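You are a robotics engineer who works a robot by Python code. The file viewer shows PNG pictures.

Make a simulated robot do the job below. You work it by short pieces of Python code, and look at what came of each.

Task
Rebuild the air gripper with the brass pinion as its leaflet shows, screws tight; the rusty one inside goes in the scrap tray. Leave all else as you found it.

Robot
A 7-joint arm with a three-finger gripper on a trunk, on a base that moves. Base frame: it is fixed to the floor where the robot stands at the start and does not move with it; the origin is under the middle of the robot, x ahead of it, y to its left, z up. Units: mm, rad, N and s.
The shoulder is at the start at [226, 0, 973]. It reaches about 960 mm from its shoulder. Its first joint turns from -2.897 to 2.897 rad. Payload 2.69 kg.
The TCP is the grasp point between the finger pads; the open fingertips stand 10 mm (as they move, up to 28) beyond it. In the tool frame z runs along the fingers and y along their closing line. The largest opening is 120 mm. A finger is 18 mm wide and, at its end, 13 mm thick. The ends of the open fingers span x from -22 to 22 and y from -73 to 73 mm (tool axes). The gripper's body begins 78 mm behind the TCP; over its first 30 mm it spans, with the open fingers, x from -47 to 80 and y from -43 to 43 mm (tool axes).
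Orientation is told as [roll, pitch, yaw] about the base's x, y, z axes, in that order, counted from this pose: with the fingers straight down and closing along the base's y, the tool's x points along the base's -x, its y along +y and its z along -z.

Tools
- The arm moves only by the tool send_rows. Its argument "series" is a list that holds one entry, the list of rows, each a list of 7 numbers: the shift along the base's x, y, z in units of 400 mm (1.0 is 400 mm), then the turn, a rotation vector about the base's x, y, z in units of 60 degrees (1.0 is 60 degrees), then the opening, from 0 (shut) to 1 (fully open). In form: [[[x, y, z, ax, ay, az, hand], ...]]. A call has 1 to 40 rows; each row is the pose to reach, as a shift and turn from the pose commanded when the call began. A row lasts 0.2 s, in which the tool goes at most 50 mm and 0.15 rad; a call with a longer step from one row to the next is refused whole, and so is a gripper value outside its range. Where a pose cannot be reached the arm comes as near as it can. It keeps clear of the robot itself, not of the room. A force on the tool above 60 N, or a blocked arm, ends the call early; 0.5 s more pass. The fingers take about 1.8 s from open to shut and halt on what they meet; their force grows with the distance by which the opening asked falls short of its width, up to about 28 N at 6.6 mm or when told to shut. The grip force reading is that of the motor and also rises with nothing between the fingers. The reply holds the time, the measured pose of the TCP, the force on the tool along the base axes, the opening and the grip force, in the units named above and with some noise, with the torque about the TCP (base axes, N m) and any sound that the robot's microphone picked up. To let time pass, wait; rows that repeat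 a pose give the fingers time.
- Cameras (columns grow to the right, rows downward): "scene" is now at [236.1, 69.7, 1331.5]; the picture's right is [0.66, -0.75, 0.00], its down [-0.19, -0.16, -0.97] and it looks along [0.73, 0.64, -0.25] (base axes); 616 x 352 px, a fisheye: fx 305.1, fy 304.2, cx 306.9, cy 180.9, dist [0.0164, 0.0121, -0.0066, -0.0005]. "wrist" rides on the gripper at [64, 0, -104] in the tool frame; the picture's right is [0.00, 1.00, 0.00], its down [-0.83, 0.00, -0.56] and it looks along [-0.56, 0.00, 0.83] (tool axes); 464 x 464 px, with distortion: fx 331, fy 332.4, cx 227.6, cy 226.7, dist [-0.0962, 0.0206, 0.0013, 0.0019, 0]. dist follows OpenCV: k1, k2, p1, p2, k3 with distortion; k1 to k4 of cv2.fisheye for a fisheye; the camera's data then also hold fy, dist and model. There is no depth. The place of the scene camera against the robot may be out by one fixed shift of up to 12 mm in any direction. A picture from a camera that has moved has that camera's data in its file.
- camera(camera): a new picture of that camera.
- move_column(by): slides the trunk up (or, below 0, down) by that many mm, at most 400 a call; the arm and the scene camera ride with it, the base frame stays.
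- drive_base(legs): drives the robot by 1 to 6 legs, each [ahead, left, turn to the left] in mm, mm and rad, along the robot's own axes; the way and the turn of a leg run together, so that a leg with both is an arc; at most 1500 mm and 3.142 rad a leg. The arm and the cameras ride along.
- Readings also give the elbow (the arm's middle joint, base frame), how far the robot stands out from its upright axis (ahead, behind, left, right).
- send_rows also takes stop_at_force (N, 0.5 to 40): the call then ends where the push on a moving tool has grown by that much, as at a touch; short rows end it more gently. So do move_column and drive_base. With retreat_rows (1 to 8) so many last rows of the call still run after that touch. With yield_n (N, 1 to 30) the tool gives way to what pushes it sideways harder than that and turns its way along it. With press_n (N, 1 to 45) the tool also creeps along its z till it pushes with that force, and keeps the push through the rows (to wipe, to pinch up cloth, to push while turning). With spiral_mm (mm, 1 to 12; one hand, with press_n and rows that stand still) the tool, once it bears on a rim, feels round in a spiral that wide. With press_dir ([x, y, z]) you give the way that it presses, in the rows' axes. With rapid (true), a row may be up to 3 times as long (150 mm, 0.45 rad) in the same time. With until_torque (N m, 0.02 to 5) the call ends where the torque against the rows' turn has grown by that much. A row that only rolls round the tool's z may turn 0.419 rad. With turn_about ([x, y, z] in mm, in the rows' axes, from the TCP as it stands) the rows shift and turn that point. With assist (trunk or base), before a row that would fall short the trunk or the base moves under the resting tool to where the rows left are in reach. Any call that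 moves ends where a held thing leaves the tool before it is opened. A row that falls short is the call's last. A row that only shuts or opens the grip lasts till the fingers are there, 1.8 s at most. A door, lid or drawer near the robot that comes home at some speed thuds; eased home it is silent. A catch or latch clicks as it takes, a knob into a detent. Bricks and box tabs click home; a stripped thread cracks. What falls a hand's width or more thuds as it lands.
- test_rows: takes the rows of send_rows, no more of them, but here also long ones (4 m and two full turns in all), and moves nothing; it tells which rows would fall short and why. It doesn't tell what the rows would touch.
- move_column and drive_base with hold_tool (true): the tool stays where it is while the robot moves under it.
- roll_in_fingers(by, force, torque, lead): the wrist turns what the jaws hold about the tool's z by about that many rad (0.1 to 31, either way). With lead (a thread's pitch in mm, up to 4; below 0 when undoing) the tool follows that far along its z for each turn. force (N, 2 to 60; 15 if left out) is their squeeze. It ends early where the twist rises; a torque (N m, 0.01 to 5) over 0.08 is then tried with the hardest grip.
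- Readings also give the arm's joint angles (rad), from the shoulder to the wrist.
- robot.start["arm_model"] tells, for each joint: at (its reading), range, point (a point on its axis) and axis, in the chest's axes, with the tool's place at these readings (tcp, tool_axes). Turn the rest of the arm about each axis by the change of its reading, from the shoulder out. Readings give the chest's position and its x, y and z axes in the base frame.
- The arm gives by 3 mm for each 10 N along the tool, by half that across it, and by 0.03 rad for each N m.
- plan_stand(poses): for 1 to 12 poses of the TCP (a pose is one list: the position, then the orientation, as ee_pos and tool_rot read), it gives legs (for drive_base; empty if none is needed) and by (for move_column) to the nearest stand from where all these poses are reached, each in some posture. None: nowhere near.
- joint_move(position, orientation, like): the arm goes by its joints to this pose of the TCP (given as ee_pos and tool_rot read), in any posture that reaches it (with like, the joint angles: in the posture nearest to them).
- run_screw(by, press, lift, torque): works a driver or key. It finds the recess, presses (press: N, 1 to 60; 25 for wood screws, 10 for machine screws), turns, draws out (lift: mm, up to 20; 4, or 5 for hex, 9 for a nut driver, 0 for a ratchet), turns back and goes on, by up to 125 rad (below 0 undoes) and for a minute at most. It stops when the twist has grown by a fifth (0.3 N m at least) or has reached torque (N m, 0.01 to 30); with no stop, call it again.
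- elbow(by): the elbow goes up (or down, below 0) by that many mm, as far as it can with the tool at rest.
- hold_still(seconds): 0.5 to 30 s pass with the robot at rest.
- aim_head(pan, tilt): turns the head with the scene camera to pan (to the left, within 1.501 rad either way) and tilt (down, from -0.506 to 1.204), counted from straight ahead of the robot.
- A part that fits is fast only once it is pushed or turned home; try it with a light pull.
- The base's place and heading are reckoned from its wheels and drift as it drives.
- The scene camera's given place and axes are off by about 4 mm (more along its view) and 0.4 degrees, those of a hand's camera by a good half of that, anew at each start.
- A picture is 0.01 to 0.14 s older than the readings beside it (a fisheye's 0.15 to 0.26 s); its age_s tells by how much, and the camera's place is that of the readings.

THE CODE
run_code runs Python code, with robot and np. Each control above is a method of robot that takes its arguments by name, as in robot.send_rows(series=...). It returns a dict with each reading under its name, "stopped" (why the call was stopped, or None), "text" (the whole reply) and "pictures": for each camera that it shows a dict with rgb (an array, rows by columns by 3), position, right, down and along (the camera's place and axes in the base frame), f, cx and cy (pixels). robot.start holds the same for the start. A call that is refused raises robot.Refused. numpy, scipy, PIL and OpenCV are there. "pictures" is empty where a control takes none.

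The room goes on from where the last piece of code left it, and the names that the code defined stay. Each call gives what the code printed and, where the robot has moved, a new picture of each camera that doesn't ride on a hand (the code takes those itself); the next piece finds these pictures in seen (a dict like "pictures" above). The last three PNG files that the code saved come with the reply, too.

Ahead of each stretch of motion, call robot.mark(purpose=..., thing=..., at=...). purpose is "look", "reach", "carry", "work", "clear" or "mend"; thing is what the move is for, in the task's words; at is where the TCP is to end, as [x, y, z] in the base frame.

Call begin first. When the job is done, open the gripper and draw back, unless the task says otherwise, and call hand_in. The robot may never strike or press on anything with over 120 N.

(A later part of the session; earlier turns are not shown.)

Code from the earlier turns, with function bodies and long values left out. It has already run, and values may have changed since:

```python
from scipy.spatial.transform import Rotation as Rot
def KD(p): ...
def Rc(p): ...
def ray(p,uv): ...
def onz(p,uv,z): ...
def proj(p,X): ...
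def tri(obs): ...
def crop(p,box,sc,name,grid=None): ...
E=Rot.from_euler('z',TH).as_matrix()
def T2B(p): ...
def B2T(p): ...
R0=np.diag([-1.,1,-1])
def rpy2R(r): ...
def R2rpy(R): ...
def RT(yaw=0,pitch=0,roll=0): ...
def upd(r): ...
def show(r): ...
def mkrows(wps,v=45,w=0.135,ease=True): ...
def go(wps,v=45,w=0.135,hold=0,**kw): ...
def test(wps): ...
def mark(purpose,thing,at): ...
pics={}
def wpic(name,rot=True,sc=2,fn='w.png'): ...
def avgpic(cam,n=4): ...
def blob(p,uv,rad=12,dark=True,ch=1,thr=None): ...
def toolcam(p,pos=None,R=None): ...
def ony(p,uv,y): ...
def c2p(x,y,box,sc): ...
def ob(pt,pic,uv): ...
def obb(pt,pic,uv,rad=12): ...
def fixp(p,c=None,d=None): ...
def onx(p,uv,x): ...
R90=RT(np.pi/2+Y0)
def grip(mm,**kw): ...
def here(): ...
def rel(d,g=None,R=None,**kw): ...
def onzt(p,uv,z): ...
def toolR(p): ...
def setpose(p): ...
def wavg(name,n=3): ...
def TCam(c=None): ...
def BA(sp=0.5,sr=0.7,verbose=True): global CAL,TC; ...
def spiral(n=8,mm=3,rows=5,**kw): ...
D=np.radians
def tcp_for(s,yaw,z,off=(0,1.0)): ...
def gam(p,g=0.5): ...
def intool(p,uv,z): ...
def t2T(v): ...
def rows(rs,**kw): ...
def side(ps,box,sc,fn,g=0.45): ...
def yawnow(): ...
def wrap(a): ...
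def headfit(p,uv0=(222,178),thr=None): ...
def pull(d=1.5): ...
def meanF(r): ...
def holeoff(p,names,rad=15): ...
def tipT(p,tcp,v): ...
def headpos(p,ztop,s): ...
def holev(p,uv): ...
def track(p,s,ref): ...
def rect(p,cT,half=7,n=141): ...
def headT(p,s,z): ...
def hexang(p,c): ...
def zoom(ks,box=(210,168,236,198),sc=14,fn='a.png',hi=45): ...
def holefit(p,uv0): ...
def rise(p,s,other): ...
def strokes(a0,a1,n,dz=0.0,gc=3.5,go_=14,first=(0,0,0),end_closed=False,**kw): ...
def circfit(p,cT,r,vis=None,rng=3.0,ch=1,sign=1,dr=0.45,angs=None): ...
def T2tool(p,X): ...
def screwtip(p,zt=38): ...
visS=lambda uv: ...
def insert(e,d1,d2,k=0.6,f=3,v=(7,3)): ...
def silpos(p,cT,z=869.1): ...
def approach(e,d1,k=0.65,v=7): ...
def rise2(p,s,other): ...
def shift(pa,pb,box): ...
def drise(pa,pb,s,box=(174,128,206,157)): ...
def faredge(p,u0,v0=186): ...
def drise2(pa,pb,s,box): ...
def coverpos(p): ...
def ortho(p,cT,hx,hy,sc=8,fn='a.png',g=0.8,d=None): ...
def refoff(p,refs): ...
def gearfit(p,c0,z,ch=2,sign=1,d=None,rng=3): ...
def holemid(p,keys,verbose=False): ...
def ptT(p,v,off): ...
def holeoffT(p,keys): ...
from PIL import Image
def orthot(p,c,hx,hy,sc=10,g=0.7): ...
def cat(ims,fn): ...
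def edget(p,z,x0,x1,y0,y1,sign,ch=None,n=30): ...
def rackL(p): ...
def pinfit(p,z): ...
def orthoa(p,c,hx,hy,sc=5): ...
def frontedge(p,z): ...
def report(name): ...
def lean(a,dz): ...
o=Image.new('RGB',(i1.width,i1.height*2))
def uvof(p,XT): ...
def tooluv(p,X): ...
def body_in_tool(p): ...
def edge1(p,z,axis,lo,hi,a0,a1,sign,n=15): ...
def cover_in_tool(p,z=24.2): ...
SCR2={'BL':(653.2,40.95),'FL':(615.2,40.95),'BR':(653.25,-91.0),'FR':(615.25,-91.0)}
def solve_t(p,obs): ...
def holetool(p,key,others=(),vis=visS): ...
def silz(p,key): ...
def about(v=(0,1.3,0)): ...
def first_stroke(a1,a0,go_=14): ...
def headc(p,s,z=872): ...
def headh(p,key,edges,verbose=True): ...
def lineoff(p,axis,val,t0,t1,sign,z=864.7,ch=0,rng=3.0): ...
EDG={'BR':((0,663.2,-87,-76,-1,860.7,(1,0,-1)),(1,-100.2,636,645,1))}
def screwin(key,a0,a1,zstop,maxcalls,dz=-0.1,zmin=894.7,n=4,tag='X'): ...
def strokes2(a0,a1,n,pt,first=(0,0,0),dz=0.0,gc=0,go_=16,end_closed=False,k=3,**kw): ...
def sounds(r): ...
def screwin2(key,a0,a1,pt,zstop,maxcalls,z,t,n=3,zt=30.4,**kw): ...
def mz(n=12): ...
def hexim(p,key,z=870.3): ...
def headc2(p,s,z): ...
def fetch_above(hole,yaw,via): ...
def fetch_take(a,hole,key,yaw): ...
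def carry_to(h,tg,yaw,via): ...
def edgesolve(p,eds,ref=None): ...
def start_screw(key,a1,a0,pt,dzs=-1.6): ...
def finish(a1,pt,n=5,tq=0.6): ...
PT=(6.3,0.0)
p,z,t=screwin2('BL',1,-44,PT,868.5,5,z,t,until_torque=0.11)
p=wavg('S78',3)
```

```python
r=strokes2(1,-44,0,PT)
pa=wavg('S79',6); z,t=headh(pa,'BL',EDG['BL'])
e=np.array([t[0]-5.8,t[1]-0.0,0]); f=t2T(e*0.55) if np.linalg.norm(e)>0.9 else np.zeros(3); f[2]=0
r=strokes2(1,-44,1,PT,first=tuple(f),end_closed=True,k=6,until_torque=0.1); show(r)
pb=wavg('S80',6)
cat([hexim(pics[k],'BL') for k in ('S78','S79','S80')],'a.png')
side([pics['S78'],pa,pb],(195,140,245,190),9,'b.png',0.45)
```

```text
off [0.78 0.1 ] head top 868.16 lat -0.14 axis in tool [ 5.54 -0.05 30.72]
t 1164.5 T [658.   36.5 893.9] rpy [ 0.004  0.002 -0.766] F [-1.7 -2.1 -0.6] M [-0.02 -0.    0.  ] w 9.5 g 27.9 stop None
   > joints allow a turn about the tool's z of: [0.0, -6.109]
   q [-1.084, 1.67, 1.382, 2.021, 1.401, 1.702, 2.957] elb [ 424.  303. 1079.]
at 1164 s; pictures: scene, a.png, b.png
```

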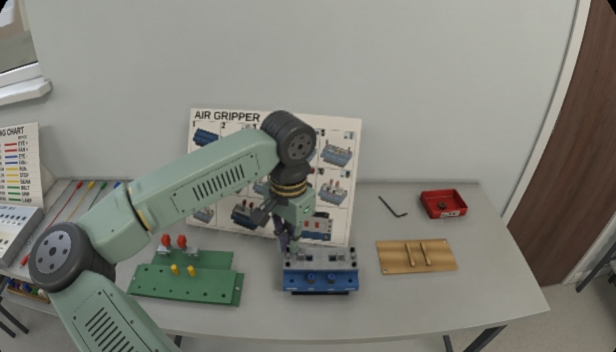

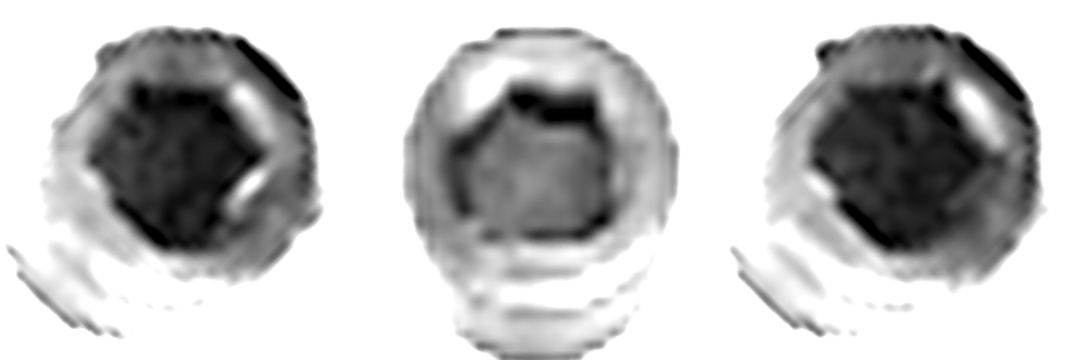

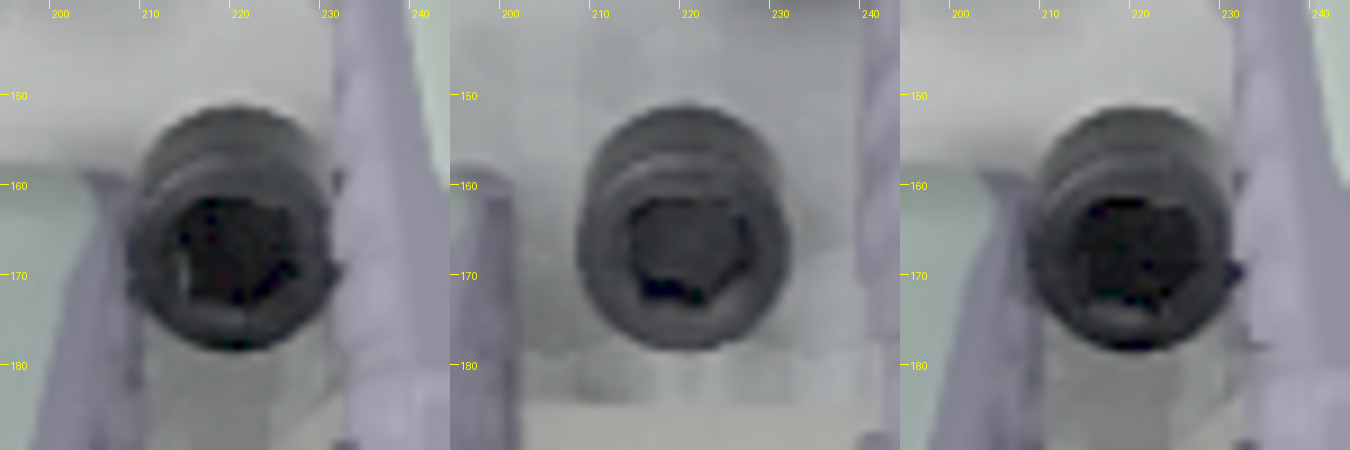

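```python
ims=[hexim(pics['S80'],'BL')]
for i in range(3):
    r=strokes2(1,-44,1,PT,end_closed=True,k=5,until_torque=0.1)
    M=np.array(r['moment'])@E
    print(r['time_s'],'yaw',np.degrees(yawnow()).round(1),'w',r['gripper_width'],'M',M.round(2),'F',(np.array(r['force'])@E).round(1),r['stopped'])
    p=wavg('S8%d'%(i+1),5); ims.append(hexim(p,'BL'))
    if r['stopped'] or M[2]>0.08: break
cat(ims,'a.png')
side([p],(130,40,300,240),4,'b.png',0.7)
```

```text
1167.9 yaw -44.0 w 10.3 M [-0.07  0.02  0.06] F [-2.6 -2.9 -0.9] None
1171.6 yaw -36.6 w 9.0 M [-0.02  0.06 -0.06] F [-0.5  1.2  0. ] stopped in row 12: the torque grew by the amount asked; the commanded pose is now the measured one
at 1172 s; pictures: scene, a.png, b.png
```

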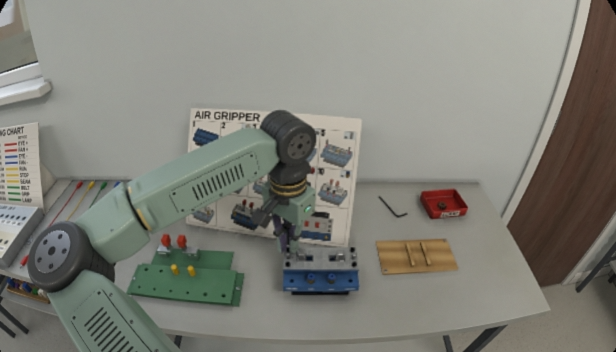

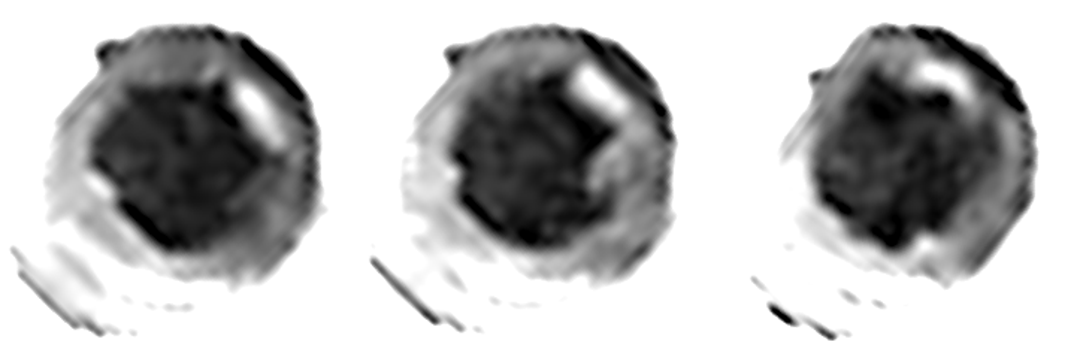

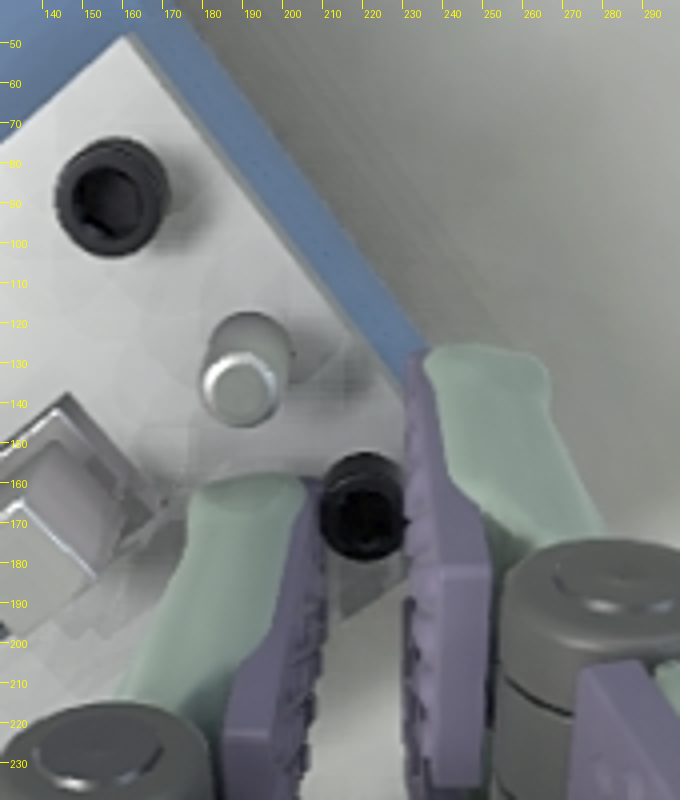

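```python
r=finish(-45,PT,3)
pa=wavg('S84',6)
r=strokes2(1,-45,1,PT,end_closed=True,k=6,until_torque=0.4); show(r)
pb=wavg('S85',6)
cat([hexim(pics[k],'BL') for k in ('S82','S84','S85')],'a.png')
side([pics['S82'],pa,pb],(195,140,245,190),9,'b.png',0.45)
```

```text
t 1172.4 T [657.   37.2 894.5] rpy [ 0.002  0.011 -0.777] F [-1.1  2.2 -0.6] M [0.03 0.06 0.12] w 9.2 g 27.4 stop None
   > joints allow a turn about the tool's z of: [0.0, -6.109]
   q [-1.082, 1.672, 1.381, 2.021, 1.396, 1.707, 2.965] elb [ 421.  305. 1076.]
t 1176.2 T [657.   37.  894.4] rpy [ 0.006  0.006 -0.79 ] F [-0.9 -0.4 -0.8] M [-0.02  0.03  0.14] w 9.2 g 27.6 stop None
   > joints allow a turn about the tool's z of: [0.0, -6.109]
   q [-1.084, 1.672, 1.381, 2.025, 1.401, 1.705, 2.976] elb [ 421.  305. 1076.]
at 1176 s; pictures: scene, a.png, b.png
```

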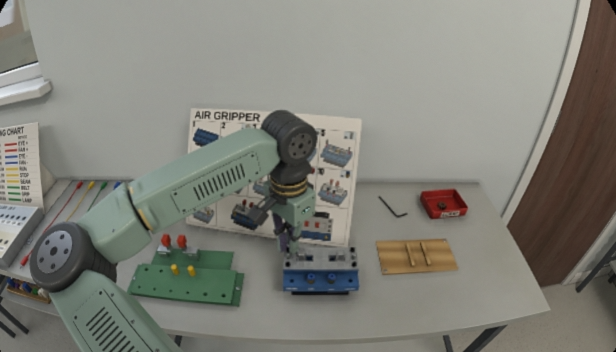

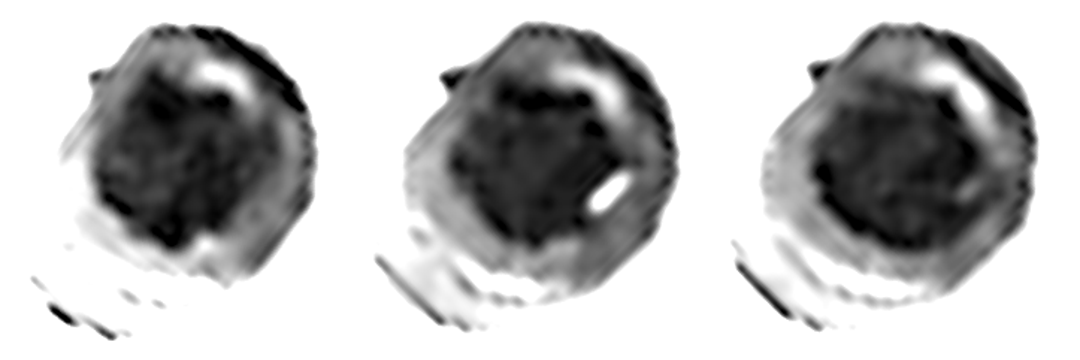

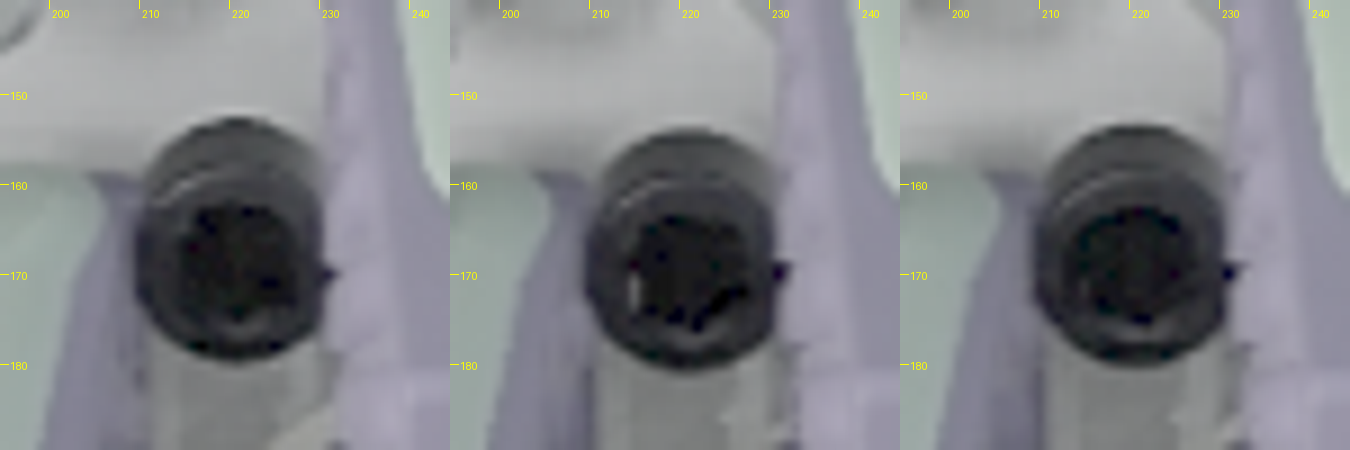

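```python
mark('clear','cover screw',(657,37,915))
r=rows([(0,0,0,0,16)])
PT=(-6.3,0.0)
tg=tcp_for(SCR2['FL'],D(45),895.4,(-6.0,0)); mark('reach','cover screw',tg)
h=here()
r=go([(h+[0,0,23],None,16),((630,38,920),RT(D(5)),16),((tg[0],tg[1],916),RT(D(45)),16),((tg[0],tg[1],902.5),RT(D(45)),16)],v=[15,20,15,8])
p=wavg('S86',4); z,t=headh(p,'FL',EDG['FL'])
side([p],(130,90,300,260),4,'a.png',0.8)
```

```text
t 1180.9 T [611.1  36.8 901.3] rpy [-0.001  0.007  0.78 ] F [ 0.4 -0.1 -0.3] M [0.   0.01 0.  ] w 16.1 g 0.1 stop None
   > joints allow a turn about the tool's z of: [1.571, -1.92]
   q [-1.203, 1.824, 1.41, 2.164, 1.265, 1.555, 1.386] elb [ 383.  315. 1130.]
off [0.14 0.34] head top 868.42 lat 0.54 axis in tool [-6.26  0.66 37.27]
at 1181 s; pictures: scene, a.png
```

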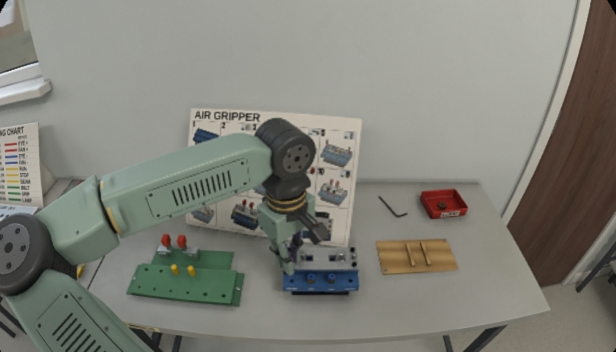

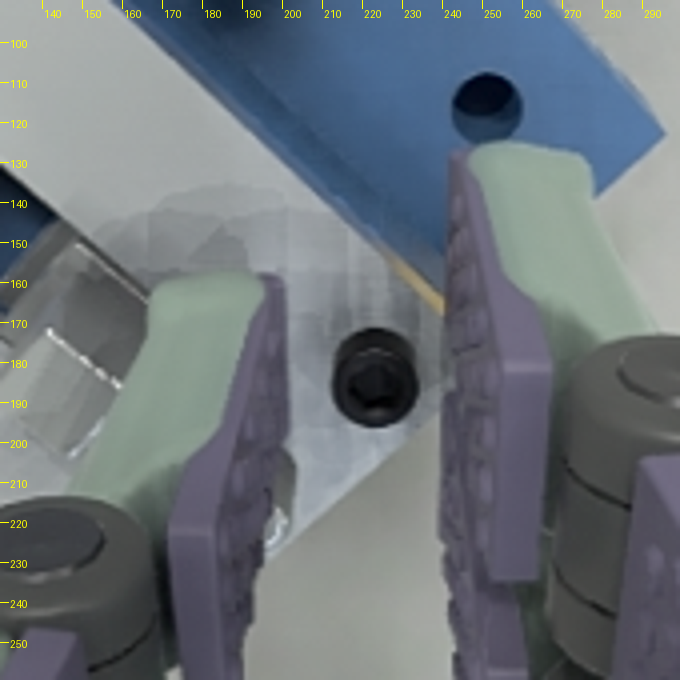

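```python
d=t2T((0,0.4,0)); d[2]=-6.9
r=go([(here()+d,None,16)],v=4,stop_at_force=3)
mark('work','cover screw',tcp_for(SCR2['FL'],D(1),895,(-6.3,0)))
p=wavg('S87',4); z,t=headh(p,'FL',EDG['FL'])
r=strokes2(45,1,1,PT,end_closed=True,k=7,until_torque=0.1); show(r)
print(np.degrees(yawnow()))
p2=wavg('S88',4)
side([p,p2],(130,90,300,260),4,'a.png',0.8)
```

```text
t 1181.9 T [610.   37.7 896.9] rpy [-0.003  0.007  0.78 ] F [0.7 1.  0. ] M [-0.03  0.01  0.02] w 16.1 g 0.0 stop None
   > joints allow a turn about the tool's z of: [1.571, -2.094]
   q [-1.204, 1.817, 1.422, 2.173, 1.279, 1.546, 1.384] elb [ 385.  319. 1128.]
off [0.06 0.86] head top 868.44 lat 0.43 axis in tool [-7.07  0.02 31.7 ]
t 1184.3 T [609.6  41.9 897. ] rpy [-0.005  0.003  0.022] F [ 0.2 -0.8  0.8] M [-0.06 -0.01  0.07] w 10.0 g 27.7 stop None
   > joints allow a turn about the tool's z of: [0.873, -2.793]
   q [-1.204, 1.733, 1.381, 2.178, 1.321, 1.63, 2.131] elb [ 383.  325. 1102.]
1.2605071492878135
at 1184 s; pictures: scene, a.png
```

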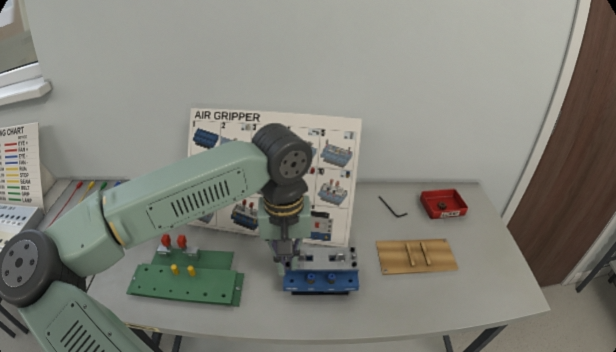

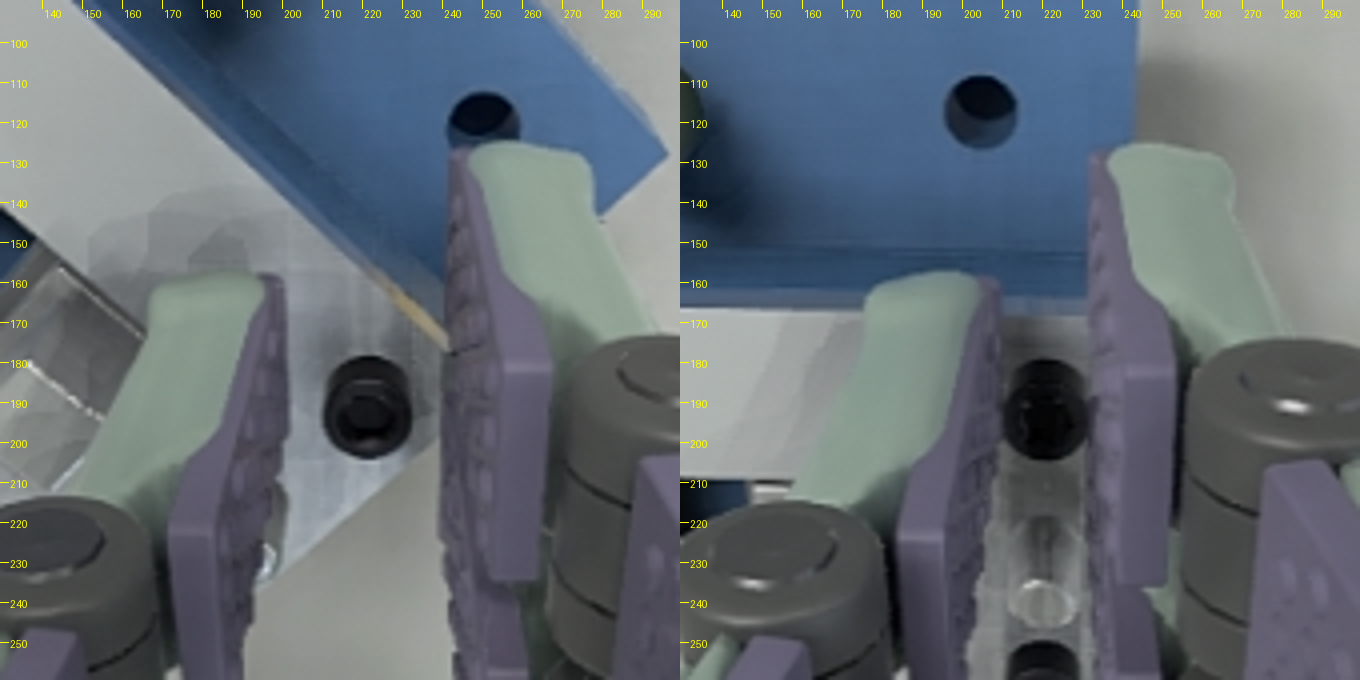

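```python
PT2=(-5.3,0.0)
r=strokes2(36,12,0,PT)
p=wavg('S89',4); z,t=headh(p,'FL',EDG['FL'])
f=t2T(((t[0]-PT2[0])*0.7,t[1]*0.6,0)); f[2]=-(t[2]-30.2)*0.8
print(f)
r=strokes2(36,12,1,PT2,first=tuple(f),end_closed=True,k=5,until_torque=0.4); show(r)
p2=wavg('S90',4)
side([p,p2],(130,90,300,260),4,'a.png',0.8)
```

```text
off [ 0.3  -0.34] head top 868.05 lat 0.19 axis in tool [-6.55 -0.86 31.86]
[ 1.01  0.1  -1.32]
t 1188.1 T [610.2  38.5 894.4] rpy [-0.001  0.002  0.211] F [-0.4  0.4  0.2] M [ 0.   -0.02  0.19] w 9.2 g 28.0 stop None
   > joints allow a turn about the tool's z of: [1.047, -2.618]
   q [-1.203, 1.765, 1.398, 2.175, 1.311, 1.602, 1.941] elb [ 384.  320. 1111.]
at 1188 s; pictures: scene, a.png
```

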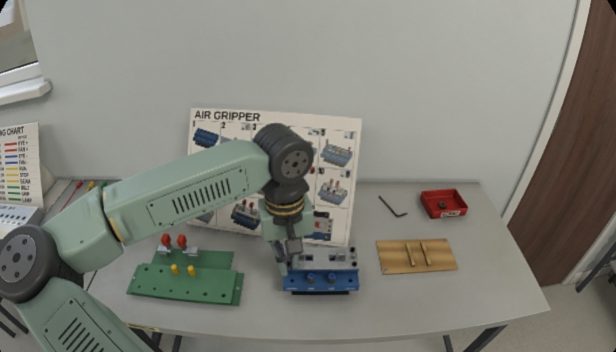

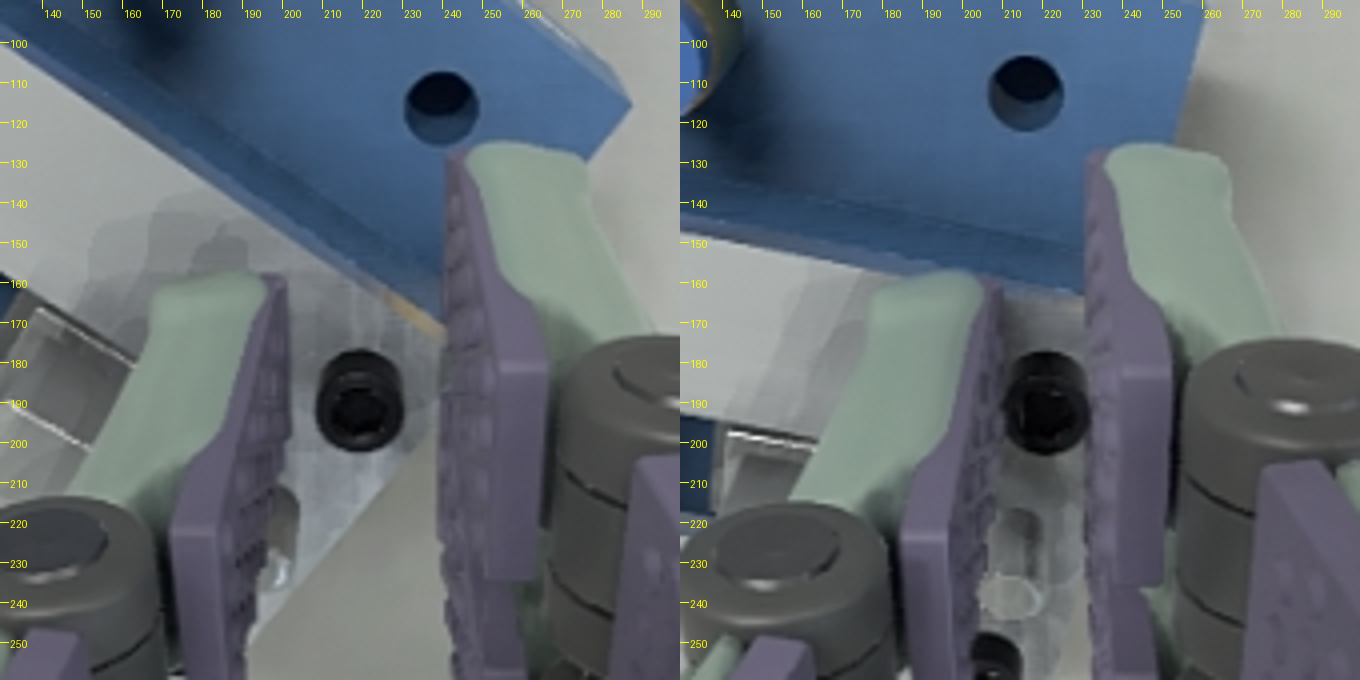

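```python
mark('clear','cover screw',(610,38,935))
r=rows([(0,0,0,0,16)])
for k in ['J1','J2','J3','J4','J5','J6','U3']:
    q=pics[k]; e=Rot.from_matrix(E.T@q['Rt']@R0).as_euler('xyz'); print(k,q['ee'],e.round(3).tolist())
ims=[Image.fromarray(gam(pics[k],0.8)['rgb']) for k in ['J1','J2','J3','J4','J5','J6']]
o=Image.new('RGB',(464*3,464*2))
for i,im in enumerate(ims): o.paste(im,(464*(i%3),464*(i//3)))
o.save('a.png')
```

```text
J1 [633.9  13.3 903.1] [0.0, 0.0, 1.576]
Traceback (most recent call last):
  File "code240", line 5, in <module>
    q=pics[k]; e=Rot.from_matrix(E.T@q['Rt']@R0).as_euler('xyz'); print(k,q['ee'],e.round(3).tolist())
                                     ~^^^^^^
KeyError: 'Rt'
at 1189 s; pictures: scene
```

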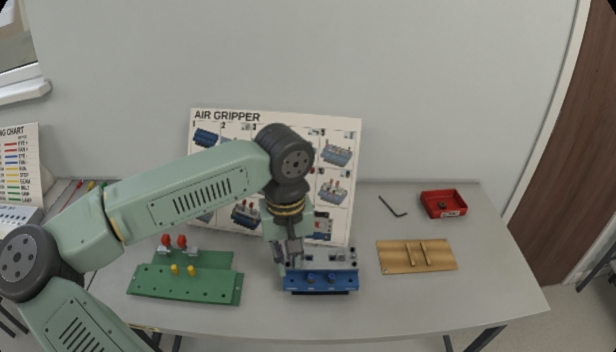

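```python
for k in ['J1','J2','J3','J4','J5','J6','U3']:
    q=pics[k]; print(k,q.get('ee'),B2T(q['position']).round(1),'Rt' in q)
ims=[Image.fromarray(gam(pics[k],0.8)['rgb']) for k in ['J1','J2','J3','J4','J5','J6']]
o=Image.new('RGB',(464*3,464*2))
for i,im in enumerate(ims): o.paste(im,(464*(i%3),464*(i//3)))
o.save('a.png')
s=avgpic('scene',6); crop(s,(120,215,380,320),5.3,'b.png')
```

```text
J1 [633.9  13.3 903.1] [ 634.7  -50.6 1007.6] True
J2 None [ 635.6  -51.2 1014.3] False
J3 [674.2 343.5 879.5] [674.  278.9 983.7] True
J4 [633.54 -63.46 902.8 ] [ 633.6 -127.6 1006.6] True
J5 [632.31 -64.01 924.9 ] [ 632.4 -127.7 1028.6] True
J6 [673.08 264.92 855.4 ] [673.1 201.  960.1] True
U3 [633.11 -64.48 973.8 ] [ 633.5 -128.7 1077.1] True
at 1189 s; pictures: a.png, b.png
```

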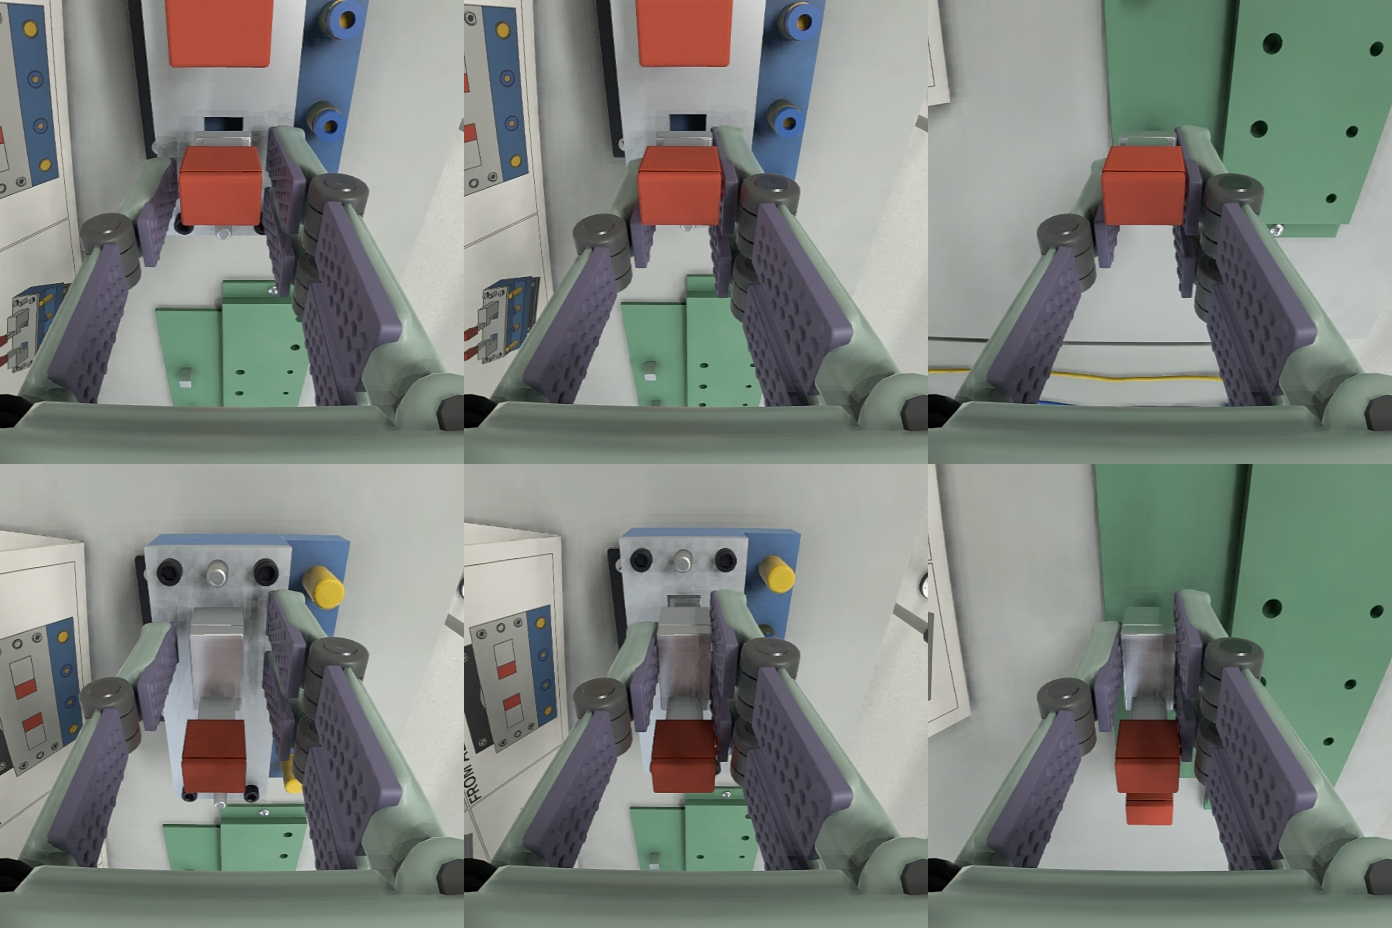

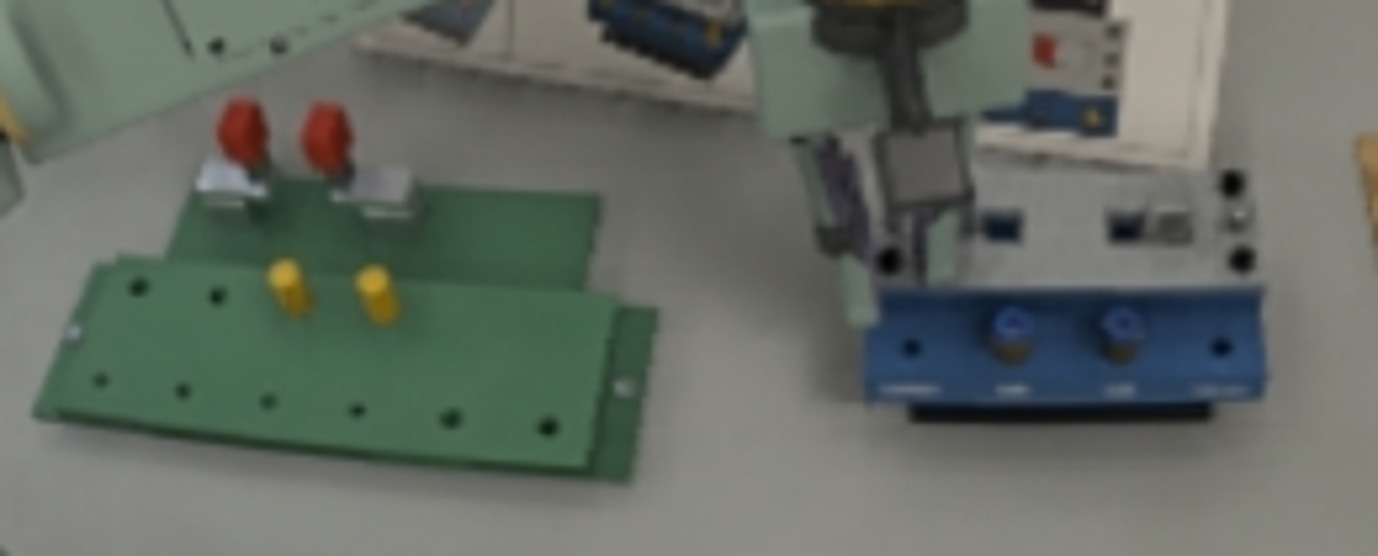

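```python
mark('reach','right jaw',(672.5,265.6,840.3))
h=here()
wps=[(h+[0,0,22],None,16),(h+[3,25,42],RT(D(22)),20),((660,220,935),RT(D(82)),36),((672.5,265.4,912),R90,36),((672.5,265.4,880),R90,36)]
r=go(wps,v=[20,30,45,35,15])
p=wavg('J7',3)
Image.fromarray(gam(p,0.8)['rgb']).resize((928,928),Image.LANCZOS).save('a.png')
cat([orthot(pics['J4'],(0,0,11.0),22,20,12),orthot(pics['J5'],(0,0,11.0),22,20,12),orthot(p,(0,0,here()[2]-829.3),22,20,12)],'b.png')
```

```text
t 1193.1 T [671.7 266.8 880.9] rpy [-0.005  0.     1.565] F [-0.7  0.1 -0.1] M [-0.04  0.01  0.05] w 35.6 g 0.2 stop None
   > joints allow a turn about the tool's z of: [1.745, -2.618]
   q [-1.401, 1.787, 1.555, 1.723, 1.354, 1.55, 1.262] elb [ 317.  346. 1113.]
at 1193 s; pictures: scene, a.png, b.png
```

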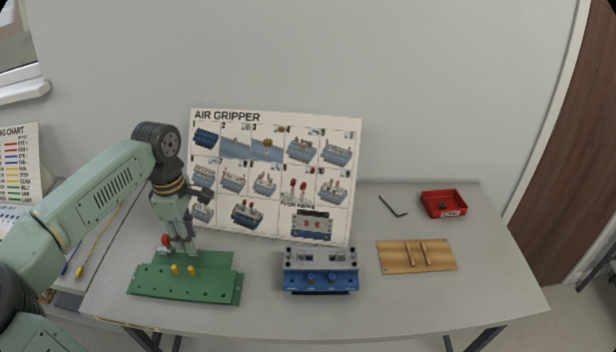

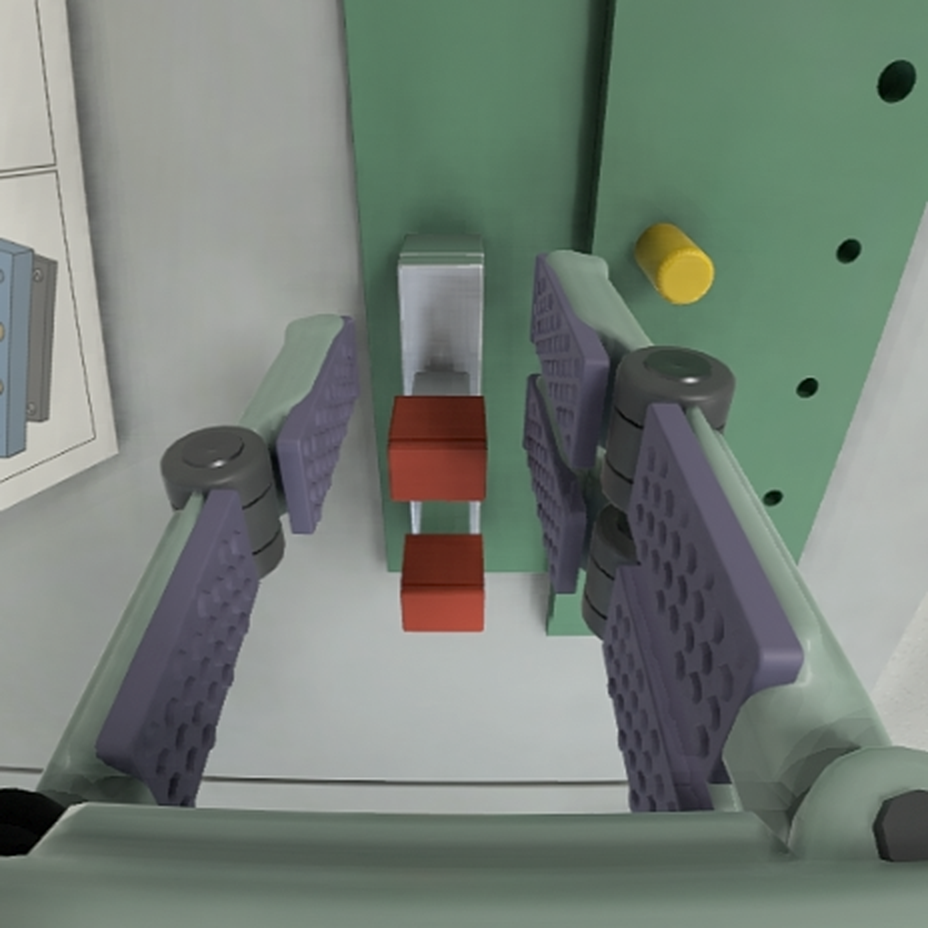

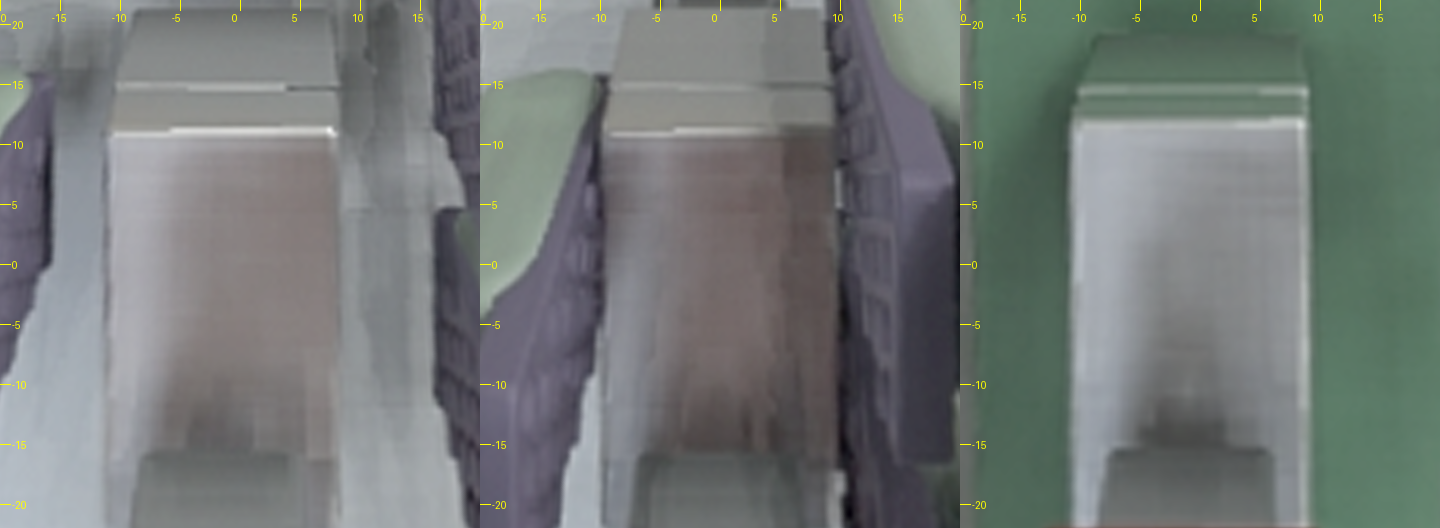

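```python
r=go([((672.4,266.0,840.3),R90,32)],v=14,stop_at_force=5)
r=grip(0)
p0=wavg('J8',3)
mark('carry','right jaw',(633.8,-63.4,902.7))
h=here()
r=go([(h+[0,0,22],None,None)],v=7,stop_at_force=8)
p=wavg('J9',3)
cat([orthot(pics['J5'],(0,0,11.0),22,20,12),orthot(p0,(0,0,11.0),22,20,12),orthot(p,(0,0,11.0),22,20,12)],'b.png')
side([pics['J5'],p],(140,110,300,350),3.8,'a.png',0.8)
```

```text
t 1195.5 T [674.1 265.8 839.7] rpy [0.005 0.    1.575] F [-0.8 -0.7 -0.4] M [0.03 0.01 0.01] w 32.8 g 0.0 stop None
   > joints allow a turn about the tool's z of: [1.745, -4.014]
   q [-1.391, 1.742, 1.614, 1.733, 1.407, 1.504, 1.241] elb [ 321.  349. 1096.]
t 1196.2 T [674.1 265.8 839.6] rpy [0.005 0.002 1.575] F [0.2 0.2 0. ] M [ 0.01 -0.01  0.02] w 20.2 g 27.8 stop None
   > mean force: [0.16, -0.33, 0.34]
   > joints allow a turn about the tool's z of: [1.745, -4.014]
   q [-1.391, 1.742, 1.614, 1.733, 1.407, 1.504, 1.241] elb [ 321.  349. 1096.]
t 1197.9 T [672.6 267.2 861.8] rpy [0.005 0.002 1.575] F [-0.6  0.1 -0.6] M [-0.02 -0.04 -0.01] w 20.2 g 27.6 stop None
   > joints allow a turn about the tool's z of: [1.745, -3.142]
   q [-1.393, 1.768, 1.583, 1.724, 1.374, 1.532, 1.248] elb [ 321.  347. 1106.]
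at 1198 s; pictures: scene, b.png, a.png
```

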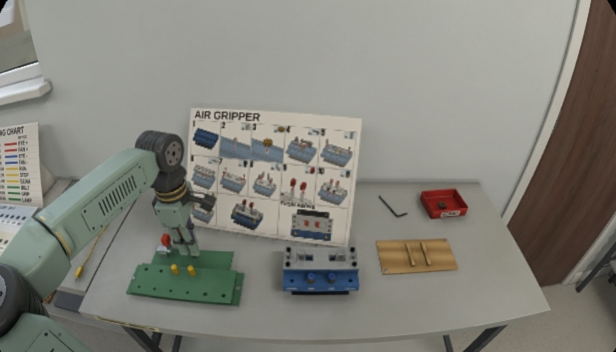

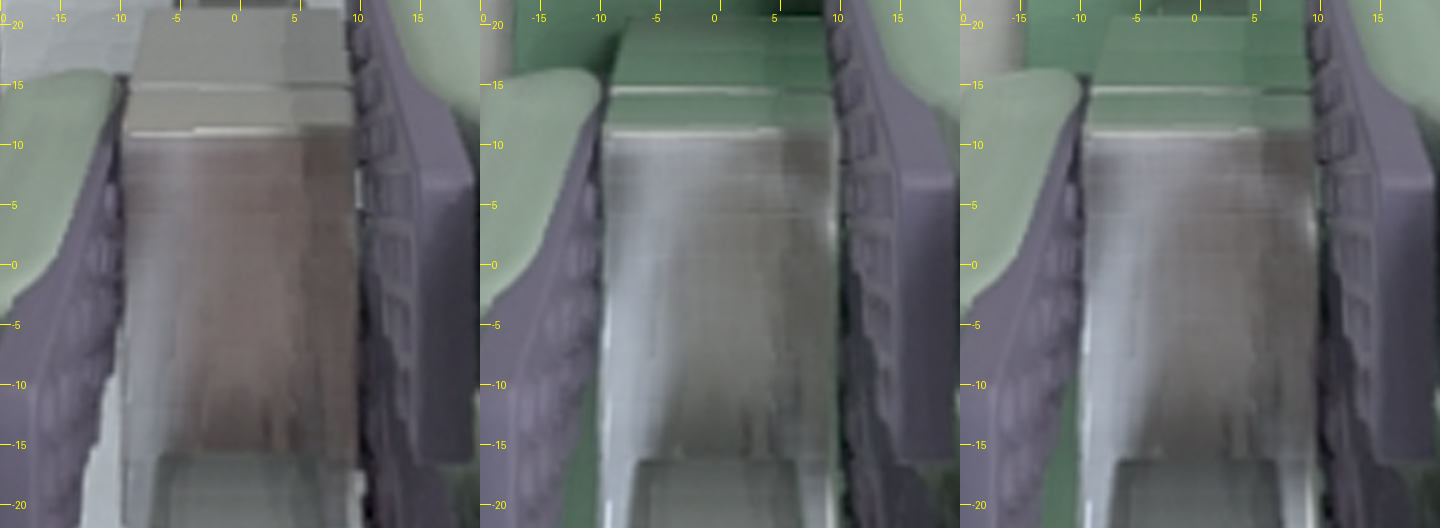

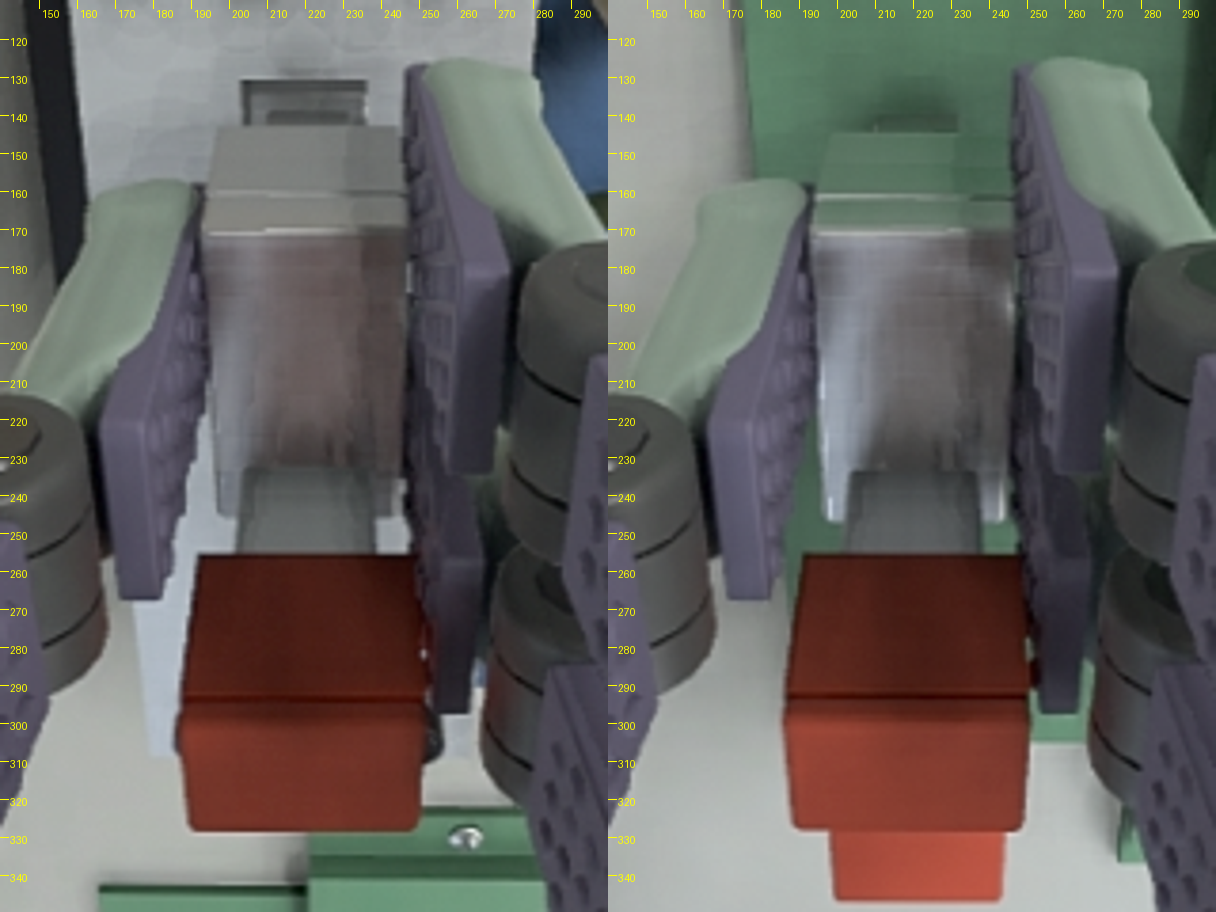

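```python
wps=[((671,258,915),R90,None),((650,100,945),R90,None),((634.5,-50,942),R90,None),((634.2,-63.6,934),R90,None),((634.2,-63.6,924.9),R90,None)]
r=go(wps,v=[30,45,45,15,7])
p=wavg('J10',4)
side([pics['J5'],p],(140,50,300,200),4.3,'a.png',0.8)
cat([orthot(pics['J5'],(22,0,60.2),22,32,11),orthot(p,(22,0,60.2),22,32,11)],'b.png')
ks=[k for k in pics if k.startswith('XFR')]
cat([ortho(pics[k],(634,-66,882.0),14,16,14,None,1.0) for k in ('S60','S63','S65')],'c.png')
```

```text
t 1201.5 T [632.5 -65.2 925.1] rpy [-0.002 -0.004  1.576] F [ 0.6  1.1 -0.5] M [ 0.02 -0.01  0.03] w 20.2 g 28.2 stop None
   > joints allow a turn about the tool's z of: [2.618, -3.491]
   q [-0.909, 1.887, 1.41, 2.063, 1.223, 1.559, 0.396] elb [ 461.  258. 1152.]
at 1201 s; pictures: scene, a.png, b.png, c.png
```

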